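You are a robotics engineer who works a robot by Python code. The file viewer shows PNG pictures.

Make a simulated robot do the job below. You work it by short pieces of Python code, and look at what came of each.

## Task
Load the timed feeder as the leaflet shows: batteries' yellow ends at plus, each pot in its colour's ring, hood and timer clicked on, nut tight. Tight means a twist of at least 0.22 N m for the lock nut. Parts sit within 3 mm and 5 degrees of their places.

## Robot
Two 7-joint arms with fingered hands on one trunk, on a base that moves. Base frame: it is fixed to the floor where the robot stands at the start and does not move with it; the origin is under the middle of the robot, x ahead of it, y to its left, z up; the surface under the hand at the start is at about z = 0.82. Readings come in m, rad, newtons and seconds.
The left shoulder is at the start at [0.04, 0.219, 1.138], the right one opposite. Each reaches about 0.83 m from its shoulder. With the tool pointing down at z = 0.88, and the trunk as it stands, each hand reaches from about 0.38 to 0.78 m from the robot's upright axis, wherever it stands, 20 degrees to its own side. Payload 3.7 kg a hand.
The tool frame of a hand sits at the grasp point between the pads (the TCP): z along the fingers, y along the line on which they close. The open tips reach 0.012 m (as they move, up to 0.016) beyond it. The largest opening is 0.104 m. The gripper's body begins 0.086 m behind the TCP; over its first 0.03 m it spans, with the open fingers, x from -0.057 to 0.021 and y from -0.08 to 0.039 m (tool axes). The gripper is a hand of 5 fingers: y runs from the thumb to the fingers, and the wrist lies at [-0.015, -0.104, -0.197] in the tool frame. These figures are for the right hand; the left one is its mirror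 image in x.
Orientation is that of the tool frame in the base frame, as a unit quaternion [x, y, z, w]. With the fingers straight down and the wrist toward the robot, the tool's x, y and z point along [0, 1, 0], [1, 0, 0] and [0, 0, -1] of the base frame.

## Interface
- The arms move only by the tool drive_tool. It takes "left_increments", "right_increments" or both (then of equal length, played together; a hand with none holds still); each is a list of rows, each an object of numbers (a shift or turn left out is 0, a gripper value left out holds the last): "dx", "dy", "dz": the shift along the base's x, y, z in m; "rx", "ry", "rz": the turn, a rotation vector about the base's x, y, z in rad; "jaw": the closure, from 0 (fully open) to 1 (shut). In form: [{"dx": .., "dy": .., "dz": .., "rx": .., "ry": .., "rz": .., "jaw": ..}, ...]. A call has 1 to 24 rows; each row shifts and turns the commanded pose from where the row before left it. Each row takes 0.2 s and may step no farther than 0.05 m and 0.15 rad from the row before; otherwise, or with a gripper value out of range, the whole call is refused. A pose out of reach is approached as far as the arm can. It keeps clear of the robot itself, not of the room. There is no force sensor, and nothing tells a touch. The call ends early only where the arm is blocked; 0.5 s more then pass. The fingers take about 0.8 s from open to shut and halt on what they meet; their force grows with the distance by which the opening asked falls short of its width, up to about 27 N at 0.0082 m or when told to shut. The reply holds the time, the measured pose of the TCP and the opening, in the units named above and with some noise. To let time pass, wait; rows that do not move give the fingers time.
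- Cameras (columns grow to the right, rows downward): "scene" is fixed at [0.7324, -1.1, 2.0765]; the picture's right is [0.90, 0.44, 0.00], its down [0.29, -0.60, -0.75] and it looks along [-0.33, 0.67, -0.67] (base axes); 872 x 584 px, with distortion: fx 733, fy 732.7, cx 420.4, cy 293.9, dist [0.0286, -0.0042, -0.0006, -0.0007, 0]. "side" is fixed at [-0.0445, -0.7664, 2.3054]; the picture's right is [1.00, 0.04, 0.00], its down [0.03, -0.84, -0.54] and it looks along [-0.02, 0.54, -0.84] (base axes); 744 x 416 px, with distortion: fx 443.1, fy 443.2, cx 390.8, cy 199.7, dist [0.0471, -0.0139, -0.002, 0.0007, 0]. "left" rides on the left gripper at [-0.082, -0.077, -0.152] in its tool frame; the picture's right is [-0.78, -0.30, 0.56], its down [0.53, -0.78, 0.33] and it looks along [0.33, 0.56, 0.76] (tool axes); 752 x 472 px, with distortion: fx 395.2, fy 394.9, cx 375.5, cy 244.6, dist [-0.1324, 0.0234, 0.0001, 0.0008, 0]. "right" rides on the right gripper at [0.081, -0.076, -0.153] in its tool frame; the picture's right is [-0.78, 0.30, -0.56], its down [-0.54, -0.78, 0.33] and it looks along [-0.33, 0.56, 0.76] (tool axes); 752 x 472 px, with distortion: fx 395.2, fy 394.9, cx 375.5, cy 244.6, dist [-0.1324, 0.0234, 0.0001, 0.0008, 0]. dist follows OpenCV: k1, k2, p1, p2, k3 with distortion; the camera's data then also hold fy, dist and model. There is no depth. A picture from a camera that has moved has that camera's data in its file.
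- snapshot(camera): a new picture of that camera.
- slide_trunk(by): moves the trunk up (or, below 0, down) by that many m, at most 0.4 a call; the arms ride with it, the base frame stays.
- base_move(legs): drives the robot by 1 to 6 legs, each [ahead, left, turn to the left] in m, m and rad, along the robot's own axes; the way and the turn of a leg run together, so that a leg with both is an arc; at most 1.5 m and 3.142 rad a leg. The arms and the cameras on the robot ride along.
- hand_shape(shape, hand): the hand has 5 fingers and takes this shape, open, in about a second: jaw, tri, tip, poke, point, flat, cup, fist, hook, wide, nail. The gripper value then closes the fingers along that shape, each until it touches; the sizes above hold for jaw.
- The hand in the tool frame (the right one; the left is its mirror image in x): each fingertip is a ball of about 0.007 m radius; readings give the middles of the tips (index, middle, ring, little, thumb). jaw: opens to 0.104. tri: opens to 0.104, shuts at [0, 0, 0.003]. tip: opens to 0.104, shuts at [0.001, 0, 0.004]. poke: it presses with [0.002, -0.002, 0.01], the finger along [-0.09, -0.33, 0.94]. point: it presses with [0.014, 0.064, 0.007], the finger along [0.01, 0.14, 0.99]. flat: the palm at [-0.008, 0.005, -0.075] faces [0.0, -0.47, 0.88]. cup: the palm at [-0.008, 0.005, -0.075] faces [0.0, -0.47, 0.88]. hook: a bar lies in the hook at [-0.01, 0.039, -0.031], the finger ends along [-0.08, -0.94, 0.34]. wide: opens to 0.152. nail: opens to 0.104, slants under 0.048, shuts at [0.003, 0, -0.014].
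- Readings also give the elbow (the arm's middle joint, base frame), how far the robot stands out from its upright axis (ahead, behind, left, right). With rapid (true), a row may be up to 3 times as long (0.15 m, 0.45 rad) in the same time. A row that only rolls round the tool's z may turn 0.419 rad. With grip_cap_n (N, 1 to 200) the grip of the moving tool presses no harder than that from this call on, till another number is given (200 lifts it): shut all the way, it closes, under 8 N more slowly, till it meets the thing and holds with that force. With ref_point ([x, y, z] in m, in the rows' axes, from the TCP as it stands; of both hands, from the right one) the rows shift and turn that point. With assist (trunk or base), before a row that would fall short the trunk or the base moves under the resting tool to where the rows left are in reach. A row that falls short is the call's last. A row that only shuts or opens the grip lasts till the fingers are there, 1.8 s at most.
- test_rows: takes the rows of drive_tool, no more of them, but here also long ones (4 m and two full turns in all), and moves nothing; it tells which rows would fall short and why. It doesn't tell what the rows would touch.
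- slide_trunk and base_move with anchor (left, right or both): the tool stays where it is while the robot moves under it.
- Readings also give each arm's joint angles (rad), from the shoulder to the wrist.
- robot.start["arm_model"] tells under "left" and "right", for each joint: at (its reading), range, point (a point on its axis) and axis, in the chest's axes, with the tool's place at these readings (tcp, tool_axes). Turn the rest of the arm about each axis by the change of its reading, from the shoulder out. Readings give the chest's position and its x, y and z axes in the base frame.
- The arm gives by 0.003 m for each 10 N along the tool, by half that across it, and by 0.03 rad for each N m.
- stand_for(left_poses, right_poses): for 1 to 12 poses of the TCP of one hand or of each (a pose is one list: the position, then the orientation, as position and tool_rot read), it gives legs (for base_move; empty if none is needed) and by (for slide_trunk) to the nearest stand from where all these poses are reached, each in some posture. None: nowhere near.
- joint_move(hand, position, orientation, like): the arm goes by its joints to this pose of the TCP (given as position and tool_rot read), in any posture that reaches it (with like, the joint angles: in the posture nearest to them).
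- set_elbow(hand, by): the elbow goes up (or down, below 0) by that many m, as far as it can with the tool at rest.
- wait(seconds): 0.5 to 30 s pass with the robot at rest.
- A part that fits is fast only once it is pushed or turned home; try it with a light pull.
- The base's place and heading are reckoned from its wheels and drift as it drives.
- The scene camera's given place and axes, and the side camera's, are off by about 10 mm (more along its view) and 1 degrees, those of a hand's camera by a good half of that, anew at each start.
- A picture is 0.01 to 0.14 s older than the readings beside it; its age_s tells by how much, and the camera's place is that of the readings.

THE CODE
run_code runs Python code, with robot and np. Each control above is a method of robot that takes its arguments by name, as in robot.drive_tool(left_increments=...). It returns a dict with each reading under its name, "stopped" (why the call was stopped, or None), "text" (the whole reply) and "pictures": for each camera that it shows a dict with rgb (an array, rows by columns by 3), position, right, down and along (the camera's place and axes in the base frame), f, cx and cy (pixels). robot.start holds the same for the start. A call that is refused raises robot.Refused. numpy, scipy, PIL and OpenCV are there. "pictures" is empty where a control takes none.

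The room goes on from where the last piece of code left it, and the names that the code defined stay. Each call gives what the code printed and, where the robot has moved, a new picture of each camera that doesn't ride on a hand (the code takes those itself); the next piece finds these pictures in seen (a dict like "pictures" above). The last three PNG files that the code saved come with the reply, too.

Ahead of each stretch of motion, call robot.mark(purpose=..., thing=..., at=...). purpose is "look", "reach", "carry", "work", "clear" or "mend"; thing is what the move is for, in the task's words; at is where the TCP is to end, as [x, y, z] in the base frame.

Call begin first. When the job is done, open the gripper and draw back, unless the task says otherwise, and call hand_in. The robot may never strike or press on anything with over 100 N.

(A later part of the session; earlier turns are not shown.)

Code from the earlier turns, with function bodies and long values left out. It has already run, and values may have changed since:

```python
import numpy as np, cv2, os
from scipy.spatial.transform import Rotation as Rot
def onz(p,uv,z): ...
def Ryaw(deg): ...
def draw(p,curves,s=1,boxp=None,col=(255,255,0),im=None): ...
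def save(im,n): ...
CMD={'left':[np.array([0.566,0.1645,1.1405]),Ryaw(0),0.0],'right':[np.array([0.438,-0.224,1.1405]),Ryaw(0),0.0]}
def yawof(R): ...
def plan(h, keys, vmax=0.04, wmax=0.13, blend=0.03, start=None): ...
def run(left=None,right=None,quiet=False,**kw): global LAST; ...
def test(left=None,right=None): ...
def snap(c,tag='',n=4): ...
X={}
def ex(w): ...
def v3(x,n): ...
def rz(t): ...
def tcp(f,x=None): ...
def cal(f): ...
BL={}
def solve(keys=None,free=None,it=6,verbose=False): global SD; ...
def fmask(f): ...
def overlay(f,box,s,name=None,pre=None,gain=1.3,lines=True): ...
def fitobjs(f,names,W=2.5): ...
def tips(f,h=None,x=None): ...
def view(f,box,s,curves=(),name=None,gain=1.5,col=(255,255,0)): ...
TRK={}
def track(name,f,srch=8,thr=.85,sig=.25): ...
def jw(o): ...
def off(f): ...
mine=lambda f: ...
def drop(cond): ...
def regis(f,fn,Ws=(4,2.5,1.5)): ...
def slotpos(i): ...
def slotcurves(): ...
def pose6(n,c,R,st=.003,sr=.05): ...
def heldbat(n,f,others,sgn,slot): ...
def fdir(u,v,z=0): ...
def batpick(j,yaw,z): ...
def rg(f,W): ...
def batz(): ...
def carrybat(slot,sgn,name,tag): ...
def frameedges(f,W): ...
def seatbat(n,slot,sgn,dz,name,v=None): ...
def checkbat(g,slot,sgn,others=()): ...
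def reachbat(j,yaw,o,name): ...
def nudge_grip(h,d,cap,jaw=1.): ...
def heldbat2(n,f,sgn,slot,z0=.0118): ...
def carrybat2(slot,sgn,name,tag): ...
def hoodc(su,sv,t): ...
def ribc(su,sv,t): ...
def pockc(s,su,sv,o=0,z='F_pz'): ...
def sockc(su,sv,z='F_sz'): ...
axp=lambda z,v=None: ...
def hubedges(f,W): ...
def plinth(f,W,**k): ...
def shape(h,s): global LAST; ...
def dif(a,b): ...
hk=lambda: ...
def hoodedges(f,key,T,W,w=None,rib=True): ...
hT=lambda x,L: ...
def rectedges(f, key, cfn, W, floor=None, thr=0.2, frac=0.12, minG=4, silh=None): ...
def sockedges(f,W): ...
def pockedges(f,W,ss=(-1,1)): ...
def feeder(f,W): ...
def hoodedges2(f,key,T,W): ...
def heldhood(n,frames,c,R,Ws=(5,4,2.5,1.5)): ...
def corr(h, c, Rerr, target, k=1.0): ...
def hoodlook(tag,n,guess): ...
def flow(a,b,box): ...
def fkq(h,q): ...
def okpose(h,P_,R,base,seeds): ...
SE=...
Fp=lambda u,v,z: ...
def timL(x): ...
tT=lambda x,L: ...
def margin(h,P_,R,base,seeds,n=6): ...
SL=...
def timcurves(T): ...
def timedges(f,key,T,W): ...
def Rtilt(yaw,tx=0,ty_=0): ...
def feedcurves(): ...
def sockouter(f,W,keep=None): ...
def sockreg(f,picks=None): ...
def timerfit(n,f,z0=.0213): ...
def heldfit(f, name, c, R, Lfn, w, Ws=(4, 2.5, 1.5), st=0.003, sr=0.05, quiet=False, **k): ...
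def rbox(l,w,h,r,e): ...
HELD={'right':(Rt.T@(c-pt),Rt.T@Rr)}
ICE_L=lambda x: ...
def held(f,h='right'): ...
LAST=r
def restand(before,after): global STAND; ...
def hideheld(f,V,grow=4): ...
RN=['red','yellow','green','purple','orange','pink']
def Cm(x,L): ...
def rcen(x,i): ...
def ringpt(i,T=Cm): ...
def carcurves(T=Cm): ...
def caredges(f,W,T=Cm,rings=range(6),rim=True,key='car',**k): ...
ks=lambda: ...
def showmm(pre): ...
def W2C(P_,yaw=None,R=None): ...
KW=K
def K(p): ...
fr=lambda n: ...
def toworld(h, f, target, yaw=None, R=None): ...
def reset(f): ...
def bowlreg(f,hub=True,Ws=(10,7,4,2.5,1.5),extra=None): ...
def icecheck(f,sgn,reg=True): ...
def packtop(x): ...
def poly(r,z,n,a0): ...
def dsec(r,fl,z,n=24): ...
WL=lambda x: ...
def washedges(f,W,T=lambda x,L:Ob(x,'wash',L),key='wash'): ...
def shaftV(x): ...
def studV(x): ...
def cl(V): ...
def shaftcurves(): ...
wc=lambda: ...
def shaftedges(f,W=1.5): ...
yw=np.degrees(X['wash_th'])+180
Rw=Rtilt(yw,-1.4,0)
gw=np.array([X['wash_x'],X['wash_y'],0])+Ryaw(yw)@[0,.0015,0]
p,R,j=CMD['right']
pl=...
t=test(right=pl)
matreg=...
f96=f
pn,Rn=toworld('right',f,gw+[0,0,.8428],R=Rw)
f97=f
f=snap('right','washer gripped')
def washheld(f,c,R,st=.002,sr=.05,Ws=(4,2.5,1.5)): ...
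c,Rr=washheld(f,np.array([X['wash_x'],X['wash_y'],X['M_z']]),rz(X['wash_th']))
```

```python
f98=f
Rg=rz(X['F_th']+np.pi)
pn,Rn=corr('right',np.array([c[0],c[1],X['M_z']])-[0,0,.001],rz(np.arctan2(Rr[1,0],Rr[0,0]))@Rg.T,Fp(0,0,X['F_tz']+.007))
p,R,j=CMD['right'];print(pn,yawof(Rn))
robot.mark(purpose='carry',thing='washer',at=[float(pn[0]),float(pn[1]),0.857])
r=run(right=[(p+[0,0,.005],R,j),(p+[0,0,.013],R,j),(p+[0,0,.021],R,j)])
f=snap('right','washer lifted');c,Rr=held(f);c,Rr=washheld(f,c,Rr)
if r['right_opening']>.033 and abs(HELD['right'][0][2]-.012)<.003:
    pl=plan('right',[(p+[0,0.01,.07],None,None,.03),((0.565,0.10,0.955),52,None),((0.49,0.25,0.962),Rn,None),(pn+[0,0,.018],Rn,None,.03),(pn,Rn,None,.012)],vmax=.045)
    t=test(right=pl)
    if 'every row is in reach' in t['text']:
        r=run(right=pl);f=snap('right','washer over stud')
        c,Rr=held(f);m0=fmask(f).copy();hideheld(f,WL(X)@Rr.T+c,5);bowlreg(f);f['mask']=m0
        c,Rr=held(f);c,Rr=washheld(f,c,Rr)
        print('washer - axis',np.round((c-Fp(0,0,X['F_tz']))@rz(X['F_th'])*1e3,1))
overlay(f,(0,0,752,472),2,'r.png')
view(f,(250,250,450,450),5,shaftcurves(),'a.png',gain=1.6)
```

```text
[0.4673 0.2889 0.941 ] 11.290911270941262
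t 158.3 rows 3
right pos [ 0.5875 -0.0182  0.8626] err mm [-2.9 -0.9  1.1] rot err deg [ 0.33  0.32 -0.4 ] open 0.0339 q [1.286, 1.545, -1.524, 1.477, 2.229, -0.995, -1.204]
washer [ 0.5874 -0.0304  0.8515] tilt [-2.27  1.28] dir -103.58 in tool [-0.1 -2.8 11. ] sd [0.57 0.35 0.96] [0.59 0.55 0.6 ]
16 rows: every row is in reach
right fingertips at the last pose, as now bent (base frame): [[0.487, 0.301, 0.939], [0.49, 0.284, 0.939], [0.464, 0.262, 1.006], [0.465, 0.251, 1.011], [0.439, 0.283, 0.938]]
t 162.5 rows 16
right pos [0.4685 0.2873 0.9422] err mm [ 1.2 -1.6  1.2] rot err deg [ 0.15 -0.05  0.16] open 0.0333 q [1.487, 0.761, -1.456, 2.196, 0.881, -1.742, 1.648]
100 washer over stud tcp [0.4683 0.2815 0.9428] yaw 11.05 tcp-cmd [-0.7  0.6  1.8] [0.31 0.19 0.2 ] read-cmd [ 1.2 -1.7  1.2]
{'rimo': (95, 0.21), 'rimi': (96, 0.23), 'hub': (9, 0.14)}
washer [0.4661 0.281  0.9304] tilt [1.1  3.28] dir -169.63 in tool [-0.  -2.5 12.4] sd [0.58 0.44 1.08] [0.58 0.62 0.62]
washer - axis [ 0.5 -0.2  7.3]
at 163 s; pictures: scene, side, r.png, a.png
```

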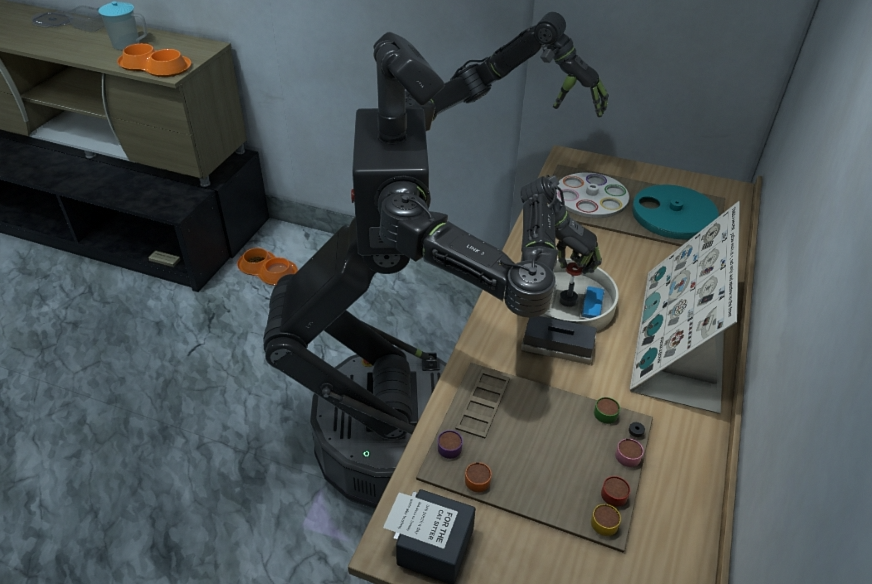

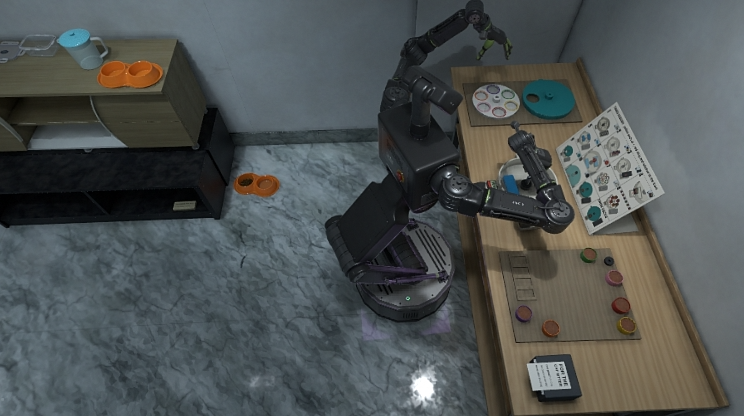

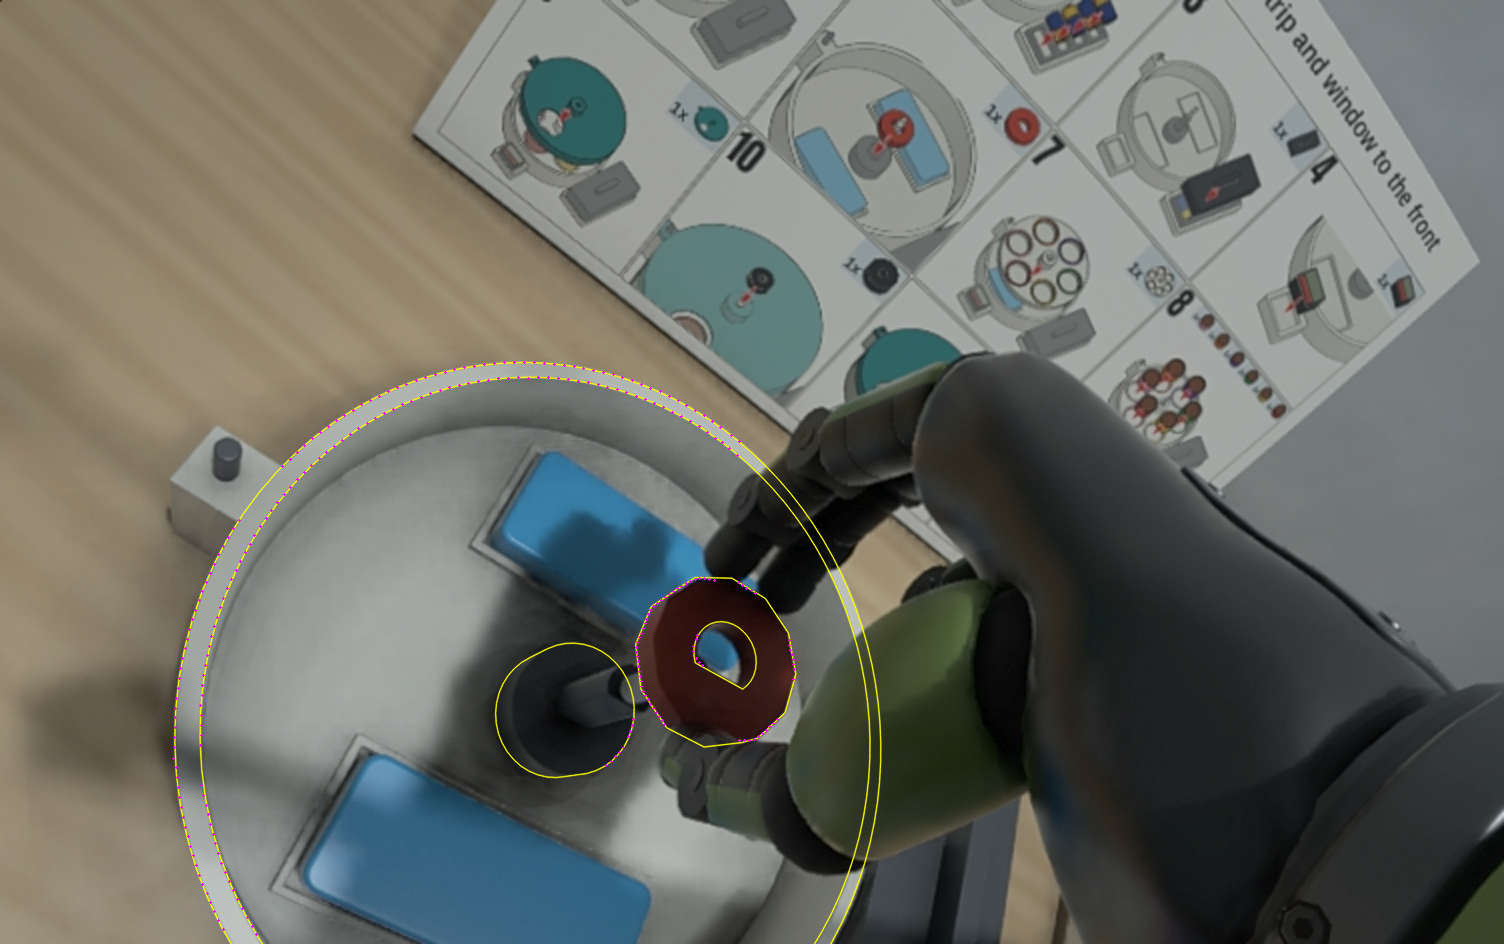

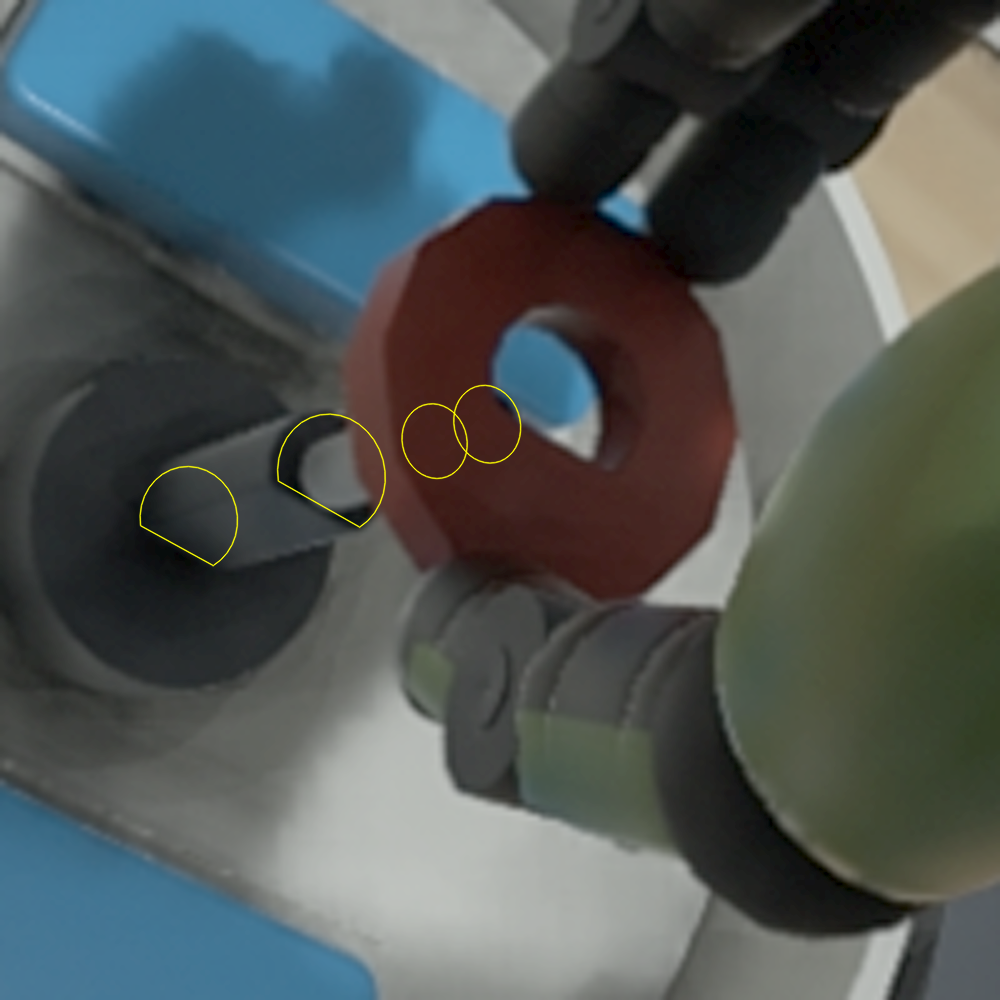

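```python
f100=f
Re=Rr@Rg.T;w=Rot.from_matrix(Re).as_rotvec();w[:2]*=.5;Re=ex(w)
p1,Rn=corr('right',c,Re,Fp(-.0008,0,X['F_tz']+.001))
p2,Rn=corr('right',c,Re,Fp(-.0004,0,X['F_dz']+.005))
r=run(right=plan('right',[(p1,Rn,None,.005),(p1+[0,0,-.008],Rn,None,.006),(p2,Rn,None,.012)]))
def washcheck(f):
    c,Rr=held(f);m0=fmask(f).copy();hideheld(f,WL(X)@Rr.T+c,5);bowlreg(f,hub=False);f['mask']=m0
    c,Rr=held(f);c,Rr=washheld(f,c,Rr)
    print('washer - axis',np.round((c-Fp(0,0,X['F_hz']))@rz(X['F_th'])*1e3,1));return c,Rr
f=snap('right','washer over shaft');c,Rr=washcheck(f)
wcur=lambda c,Rr:[cl(poly(X['wash_r'],X['wash_h'],12,np.pi/12)@Rr.T+c),cl(dsec(X['W_hr'],X['W_hf'],X['wash_h'])@Rr.T+c)]
im=view(f,(270,230,470,430),5,shaftcurves(),gain=2.);draw(cal(f),wcur(c,Rr),5,(270,230,470,430),im=im,col=(0,255,255));save(im,'a.png')
```

```text
t 164.2 rows 7
right pos [0.4654 0.2881 0.9059] err mm [-0.8 -0.5  2.6] rot err deg [ 0.03 -0.01  0.13] open 0.0333 q [1.412, 0.77, -1.522, 2.21, 0.763, -1.686, 1.716]
101 washer over shaft tcp [0.4659 0.2811 0.9059] yaw 10.34 tcp-cmd [-2.   0.4  2.6] [0.16 0.3  0.22] read-cmd [-0.8 -0.5  2.6]
{'rimo': (102, 0.3), 'rimi': (106, 0.34)}
washer [0.4633 0.2813 0.8942] tilt [0.26 0.35] dir -169.92 in tool [ 0.4 -2.9 11.6] sd [0.56 0.4  1.04] [0.66 0.66 0.67]
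washer - axis [-2.2  0.5 49. ]
at 164 s; pictures: scene, side, a.png
```

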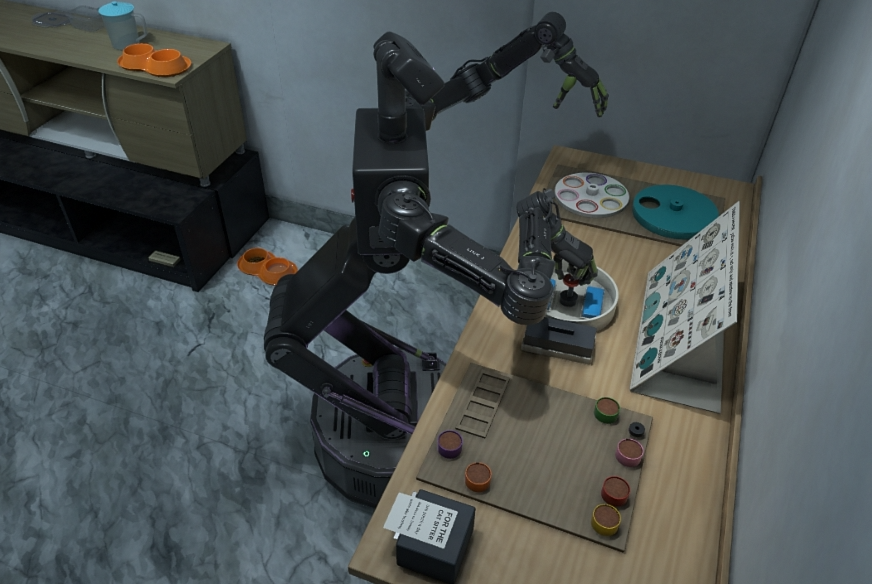

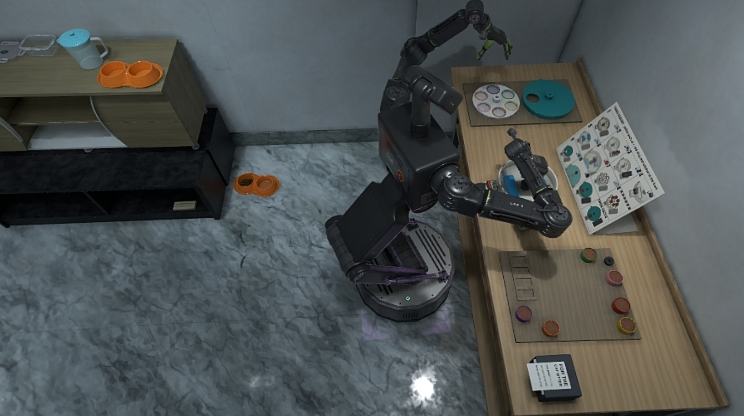

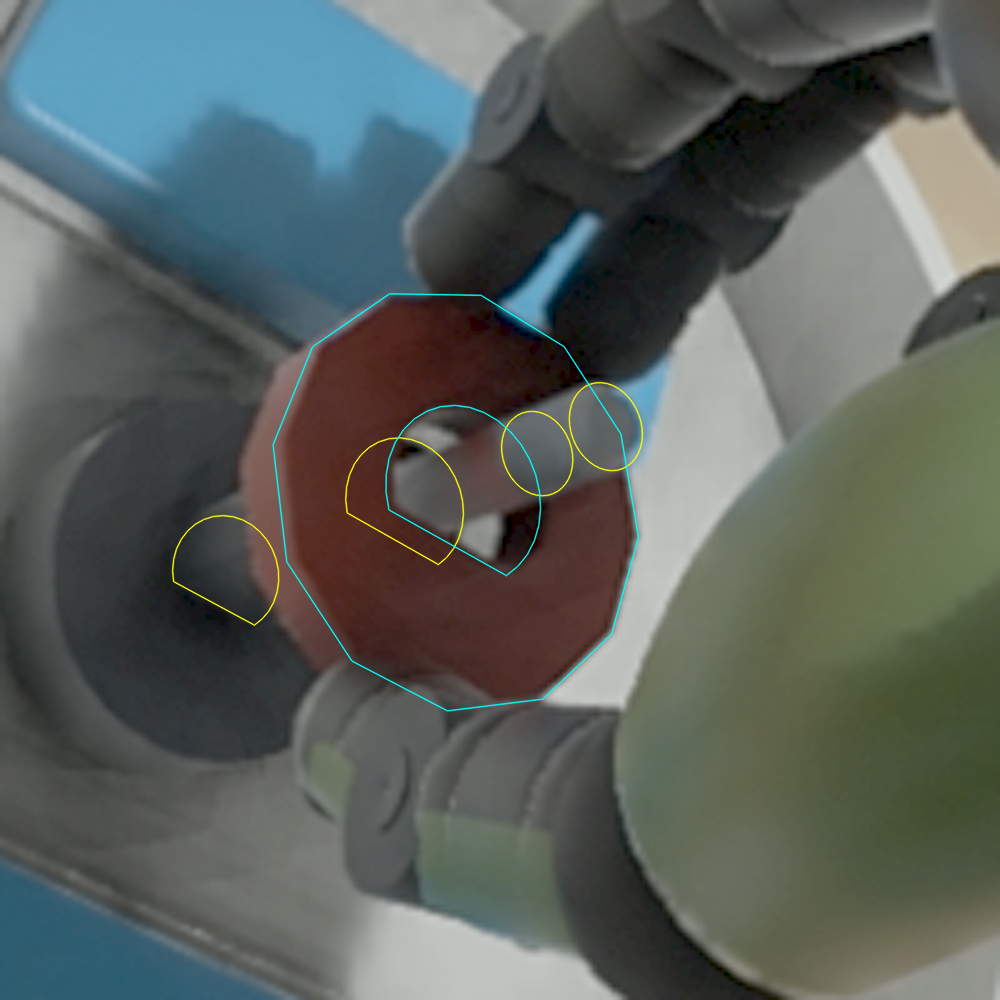

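```python
f101=f
pt,Rt=tcp(f);c=pt+Rt@np.array([0,-.0028,.0118])
p1,Rn=corr('right',c,rz(np.radians(.3)),Fp(.0002,0,X['F_dz']+.003))
j=CMD['right'][2]
r=run(right=[(p1+[0,0,.002],Rn,j),(p1,Rn,j),(p1+[0,0,-.004],Rn,j),(p1+[0,0,-.009],Rn,j),(p1+[0,0,-.014],Rn,j)])
f=snap('right','washer on shaft');c,Rr=washcheck(f)
im=view(f,(270,230,470,430),5,shaftcurves(),gain=2.);draw(cal(f),wcur(c,Rr),5,(270,230,470,430),im=im,col=(0,255,255));save(im,'a.png')
```

```text
t 165.6 rows 5
right pos [0.4682 0.2883 0.8879] err mm [-0.3 -0.5  1.9] rot err deg [ 0.15 -0.24 -0.05] open 0.0327 q [1.372, 0.766, -1.546, 2.194, 0.703, -1.663, 1.731]
102 washer on shaft tcp [0.4677 0.2817 0.8878] yaw 9.86 tcp-cmd [-2.5  0.8  1.8] [ 0.32 -0.02  0.05] read-cmd [-0.3 -0.5  1.9]
{'rimo': (111, 0.27), 'rimi': (110, 0.29)}
washer [0.4644 0.2817 0.8765] tilt [ 0.39 -0.44] dir -171.1 in tool [ 0.3 -3.7 11.2] sd [0.59 0.42 1.08] [0.67 0.72 0.71]
washer - axis [-1.   0.8 31.4]
at 166 s; pictures: scene, side, a.png
```

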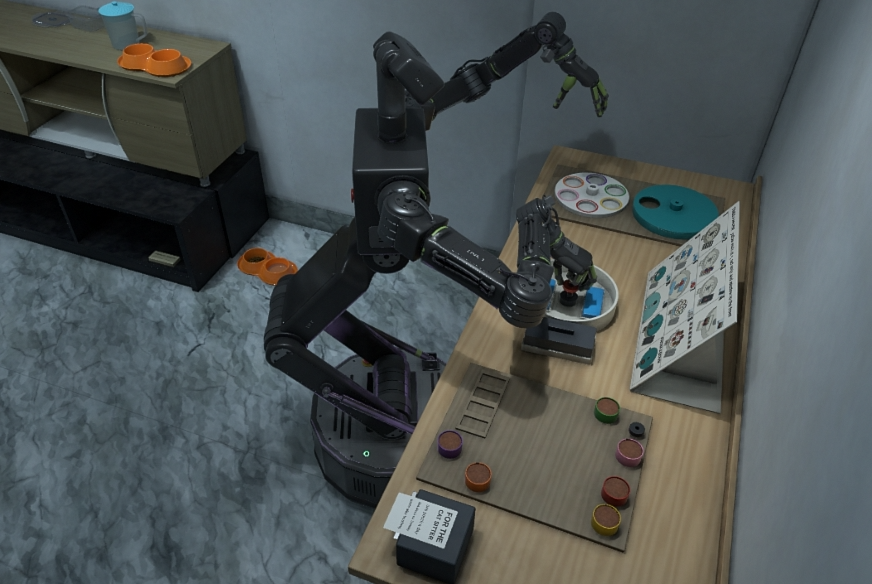

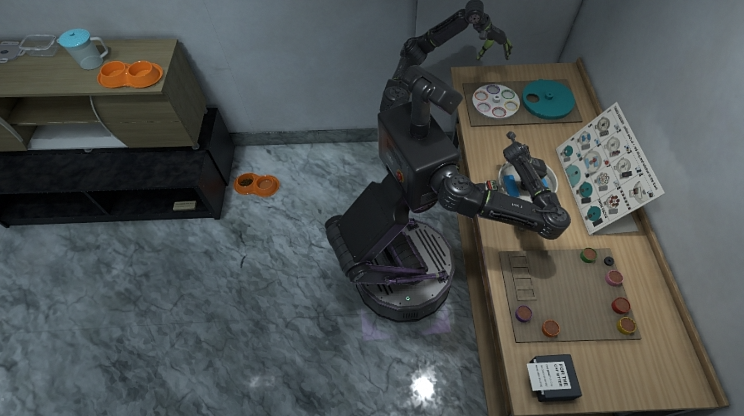

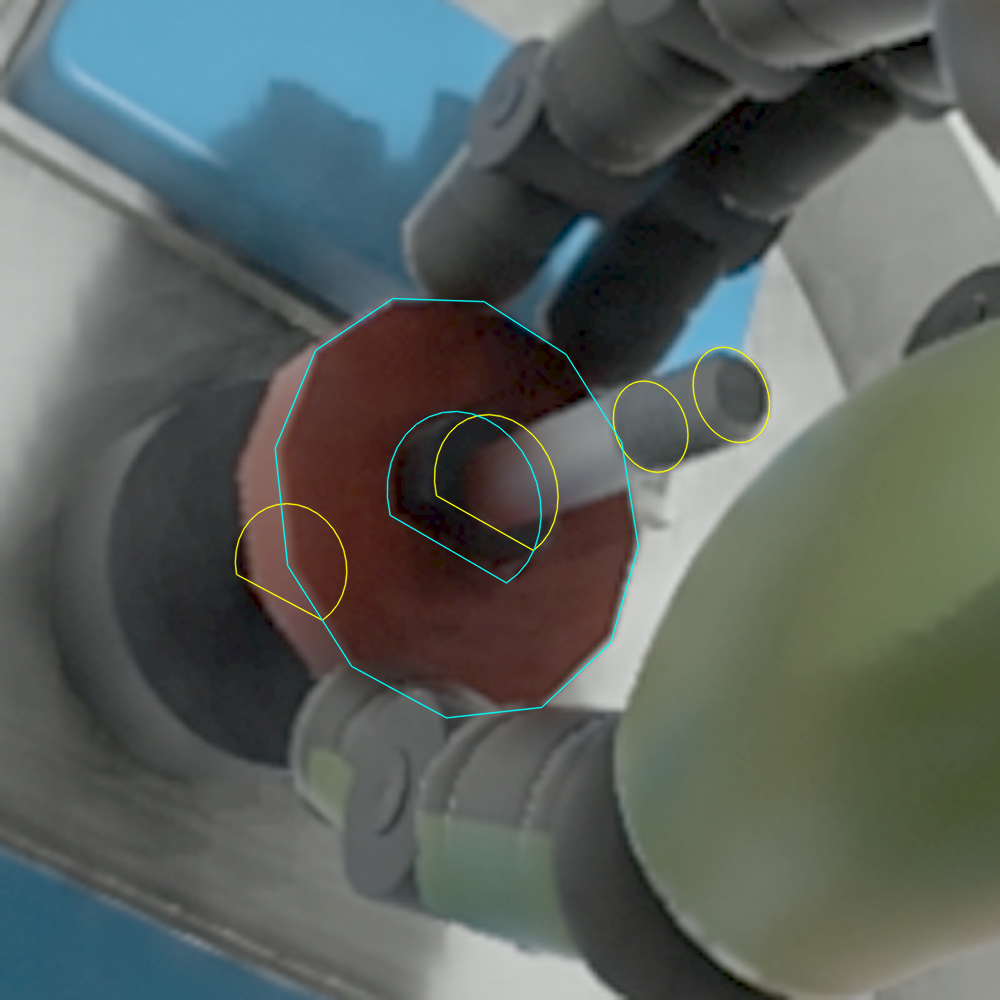

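```python
p,R,j=CMD['right']
r=run(right=plan('right',[(p+fdir(.6,-.4,-31),R,None,.009)]))
f=snap('right','washer on hub');c,Rr=washcheck(f)
im=view(f,(270,230,470,430),5,shaftcurves(),gain=2.);draw(cal(f),wcur(c,Rr),5,(270,230,470,430),im=im,col=(0,255,255));save(im,'a.png')
```

```text
t 167.1 rows 6
right pos [0.4678 0.2892 0.8593] err mm [-1.4  0.6  4.3] rot err deg [ 0.25 -0.47 -0.06] open 0.0327 q [1.319, 0.763, -1.599, 2.169, 0.62, -1.616, 1.759]
103 washer on hub tcp [0.4681 0.2815 0.8593] yaw 9.85 tcp-cmd [-2.7  0.9  4.2] [ 0.44 -0.2   0.05] read-cmd [-1.4  0.7  4.3]
{'rimo': (123, 0.27), 'rimi': (125, 0.31)}
washer [0.4651 0.2814 0.8476] tilt [-2.62  0.05] dir -168.29 in tool [ 0.2 -3.5 11.5] sd [0.64 0.44 1.14] [1.27 1.35 0.71]
washer - axis [-0.4  0.4  2.4]
at 167 s; pictures: scene, side, a.png
```

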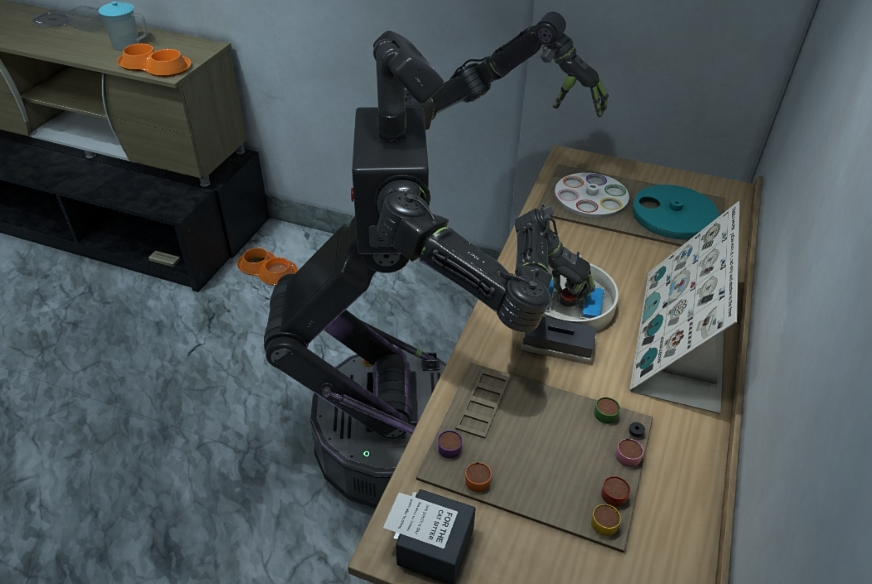

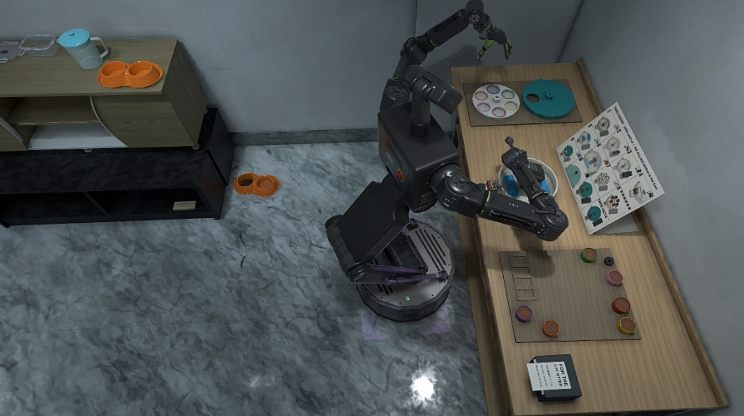

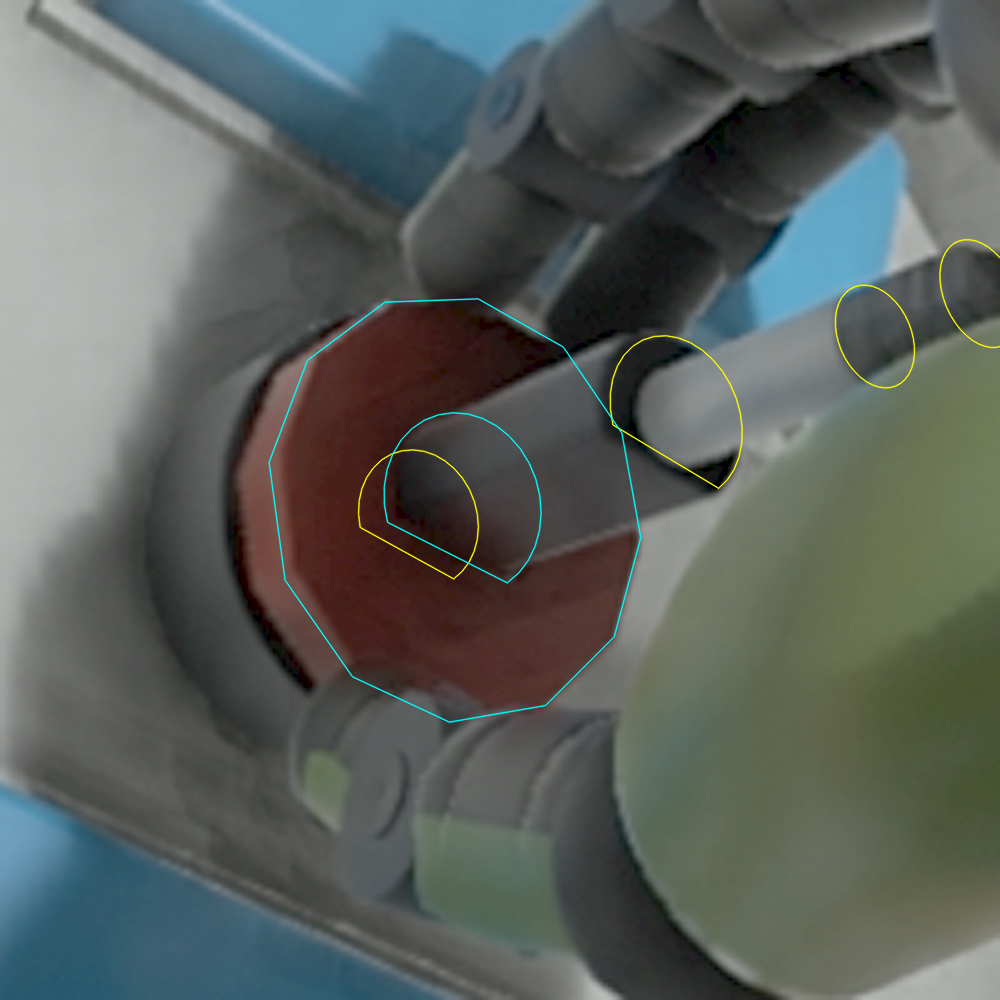

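```python
p,R,j=CMD['right']
robot.mark(purpose='clear',thing='washer',at=[float(p[0]),float(p[1]),0.955])
run(right=[(p+[0,0,.002],R,j),(p+[0,0,.0025],R,jw(.05))])
f=snap('right','washer released')
m0=fmask(f).copy();hideheld(f,WL(X)@Rg.T+Fp(0,0,X['F_hz']),5);bowlreg(f,hub=False);f['mask']=m0
c,Rr=Fp(0,0,X['F_hz']),Rg
im=view(f,(270,230,470,430),5,shaftcurves(),gain=2.);draw(cal(f),wcur(c,Rr),5,(270,230,470,430),im=im,col=(0,255,255));save(im,'a.png')
s=v3(X,'s1_');bx=rz(s[2])@[-.0047,.207,0]+[s[0],s[1],0];BB=(bx[0],bx[1],28.93+np.degrees(s[2]),1.138);print(BB)
SE2=[LAST['right_joint angles'],[1.41,1.669,-1.637,1.637,1.11,-0.838,0.803],SE[1]];SL2=[LAST['left_joint angles'],SL[1],SL[2]]
for y in (20,30,40,50,60): print('car',y,[margin('left',(X['C_x'],X['C_y'],z),Ryaw(y),BB,SL2,3) for z in(.855,.98)],[margin('left',Fp(0,0,z),Ryaw(y-86.4),BB,SL2,3) for z in(.877,.97)])
for i,k in enumerate(RN):
    a=np.pi+i*np.pi/3;P_=Fp(.0719*np.cos(a),.0719*np.sin(a),.88)
    print(k,np.round(P_,3),{y:margin('right',P_,Ryaw(y),BB,SE2,2) for y in(-50,-20,10,40)},'pick',{y:margin('right',(X[k+'_x'],X[k+'_y'],.855),Ryaw(y),BB,SE2,2) for y in(-50,-20,10,40)})
showmm('pot')
```

```text
t 168.6 rows 2
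right pos [0.4678 0.2869 0.858 ] err mm [-1.4 -1.7  0.5] rot err deg [ 0.09 -0.49 -0.06] open 0.0506 q [1.319, 0.763, -1.597, 2.171, 0.623, -1.618, 1.758]
104 washer released tcp [0.4685 0.2808 0.8585] yaw 9.82 tcp-cmd [-2.3  0.2  0.9] [ 0.34 -0.09  0.01] read-cmd [-1.4 -1.6  0.5]
{'rimo': (124, 0.28), 'rimi': (126, 0.47)}
(np.float64(-0.003654855165490034), np.float64(0.2026274937895009), np.float64(28.492925421627103), 1.138)
car 20 [1.04, 0.87] [0.45, 0.44]
car 30 [1.0, 0.79] [0.48, 0.48]
car 40 [0.93, 0.69] [0.5, 0.49]
car 50 [0.8, 0.58] [0.5, 0.5]
car 60 [0.68, 0.47] [0.49, 0.48]
red [0.395 0.269 0.88 ] {-50: 0.03, -20: 0.15, 10: 0.15, 40: 0.11} pick {-50: 0.84, -20: 0.87, 10: 0.66, 40: -1.0}
yellow [0.441 0.214 0.88 ] {-50: 0.15, -20: 0.25, 10: 0.13, 40: 0.14} pick {-50: 0.64, -20: 0.63, 10: 0.24, 40: -1.0}
green [0.511 0.226 0.88 ] {-50: 0.19, -20: 0.44, 10: 0.37, 40: 0.4} pick {-50: 0.57, -20: 0.77, 10: 0.82, 40: 1.02}
purple [0.536 0.293 0.88 ] {-50: 0.28, -20: 0.47, 10: 0.61, 40: 0.61} pick {-50: 0.24, -20: 0.16, 10: 0.27, 40: 0.36}
orange [0.49  0.349 0.88 ] {-50: 0.23, -20: 0.46, 10: 0.54, 40: 0.58} pick {-50: 0.44, -20: 0.38, 10: 0.42, 40: 0.52}
pink [0.42  0.336 0.88 ] {-50: 0.13, -20: 0.28, 10: 0.41, 40: 0.34} pick {-50: 0.72, -20: 1.04, 10: 0.96, 40: 0.63}
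pot_r=24.95  pot_h=27.22
at 169 s; pictures: scene, side, a.png
```

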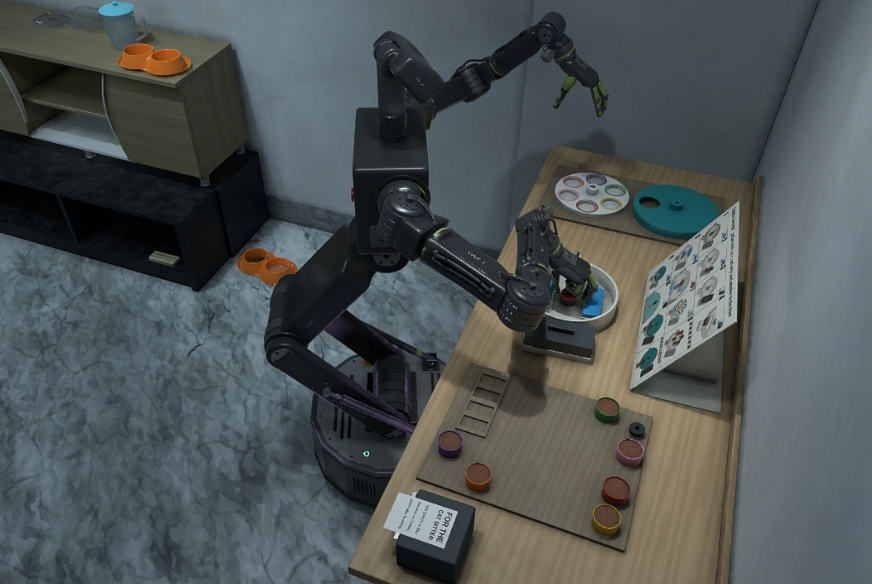

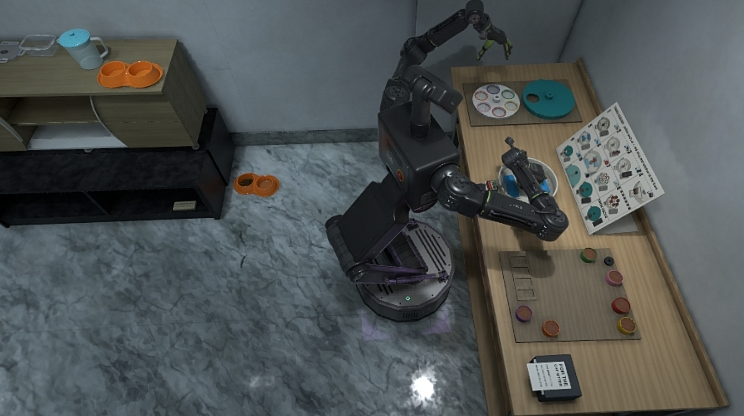

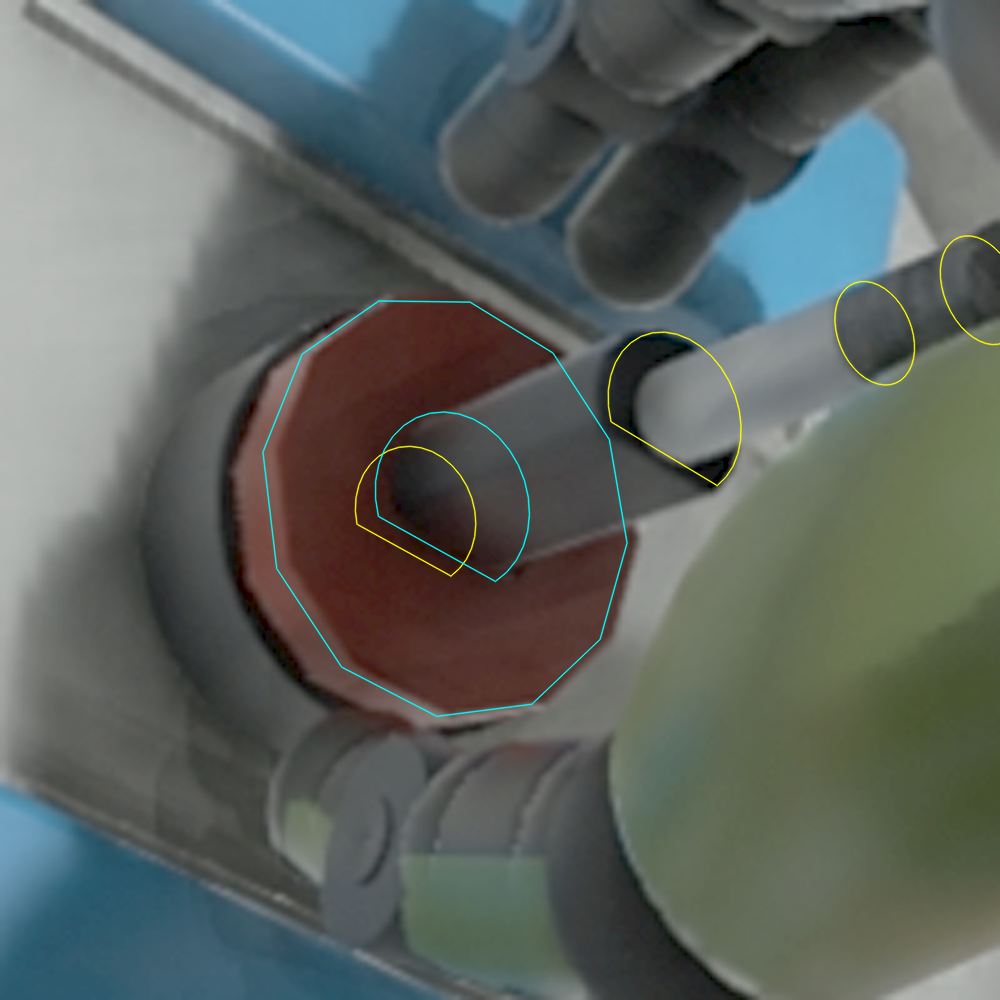

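```python
ywc=25.
gc=np.array([X['C_x'],X['C_y'],0])+Ryaw(ywc)@[0,.002,0]
gp=np.array([X['green_x'],X['green_y'],0])+Ryaw(9.7)@[0,.002,0]
robot.mark(purpose='reach',thing='carousel',at=[float(v) for v in W2C(gc+[0,0,.857],0)[0]])
shape('left','tri')
p,R,j=CMD['right']
pr=plan('right',[(p+[0,0,.03],None,None,.02),(p+[0,0,.095],None,None,.035),KW((0.52,0.19,0.957),9.7),KW((gp[0]-.012,gp[1]+.03,0.94),9.7,jw(.064)),KW((gp[0],gp[1],0.91),9.7,v=.03),KW((gp[0],gp[1],0.88),9.7,v=.015)],vmax=.045)
pl=plan('left',[KW((gc[0]-.003,gc[1]-.002,0.96),ywc,jw(.048),.03),KW((gc[0],gc[1],0.905),ywc,v=.02),KW((gc[0],gc[1],0.885),ywc,v=.01)])
print(len(pl),len(pr))
t=test(left=pl,right=pr)
if 'short' not in t['text']:
    r=run(left=pl,right=pr)
    fl=snap('left','carousel hover');f=snap('right','green hover')
    regis(fl,lambda f,W:caredges(f,W),(8,5,3,1.5))
    view(fl,(0,0,752,472),2,carcurves(),'l.png')
    matreg(f,['green','nut','pink']);overlay(f,(0,0,752,472),2,'r.png')
```

```text
[[-0.0097, 0.0581, 0.0028], [0.0094, 0.0589, 0.004], [0.0251, -0.0076, -0.0523], [0.0365, -0.0088, -0.0573], [-0.0006, -0.059, 0.0019]] 0.1018
12 16
16 rows: every row is in reach
left fingertips at the last pose, as now bent (base frame): [[0.436, 0.77, 0.885], [0.429, 0.787, 0.884], [0.363, 0.773, 0.94], [0.356, 0.782, 0.945], [0.326, 0.728, 0.886]]
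right fingertips at the last pose, as now bent (base frame): [[0.682, -0.005, 0.877], [0.686, -0.023, 0.877], [0.65, -0.046, 0.937], [0.651, -0.058, 0.943], [0.62, -0.026, 0.878]]
t 173.8 rows 16
left pos [0.3797 0.7541 0.8887] err mm [-0.8  1.9  3.7] rot err deg [-0.09 -0.35 -0.27] open 0.0489 q [0.967, 0.805, -0.791, 1.525, 0.866, -1.248, 0.442]
right pos [ 0.6531 -0.0204  0.8827] err mm [-0.3 -1.7  2.7] rot err deg [0.16 0.01 0.16] open 0.0652 q [1.241, 1.522, -1.398, 1.726, 1.124, -0.881, 0.707]
105 carousel hover tcp [0.3822 0.7468 0.8873] yaw 25.02 tcp-cmd [-3.4  1.9  2.3] [-0.15 -0.3   0.02] read-cmd [-0.8  1.9  3.7]
106 green hover tcp [ 0.6534 -0.0288  0.8824] yaw 9.78 tcp-cmd [ 0.7 -0.8  2.4] [0.22 0.   0.08] read-cmd [-0.3 -1.7  2.7]
{'green': (85, 0.34)}
at 174 s; pictures: scene, side, l.png, r.png
```

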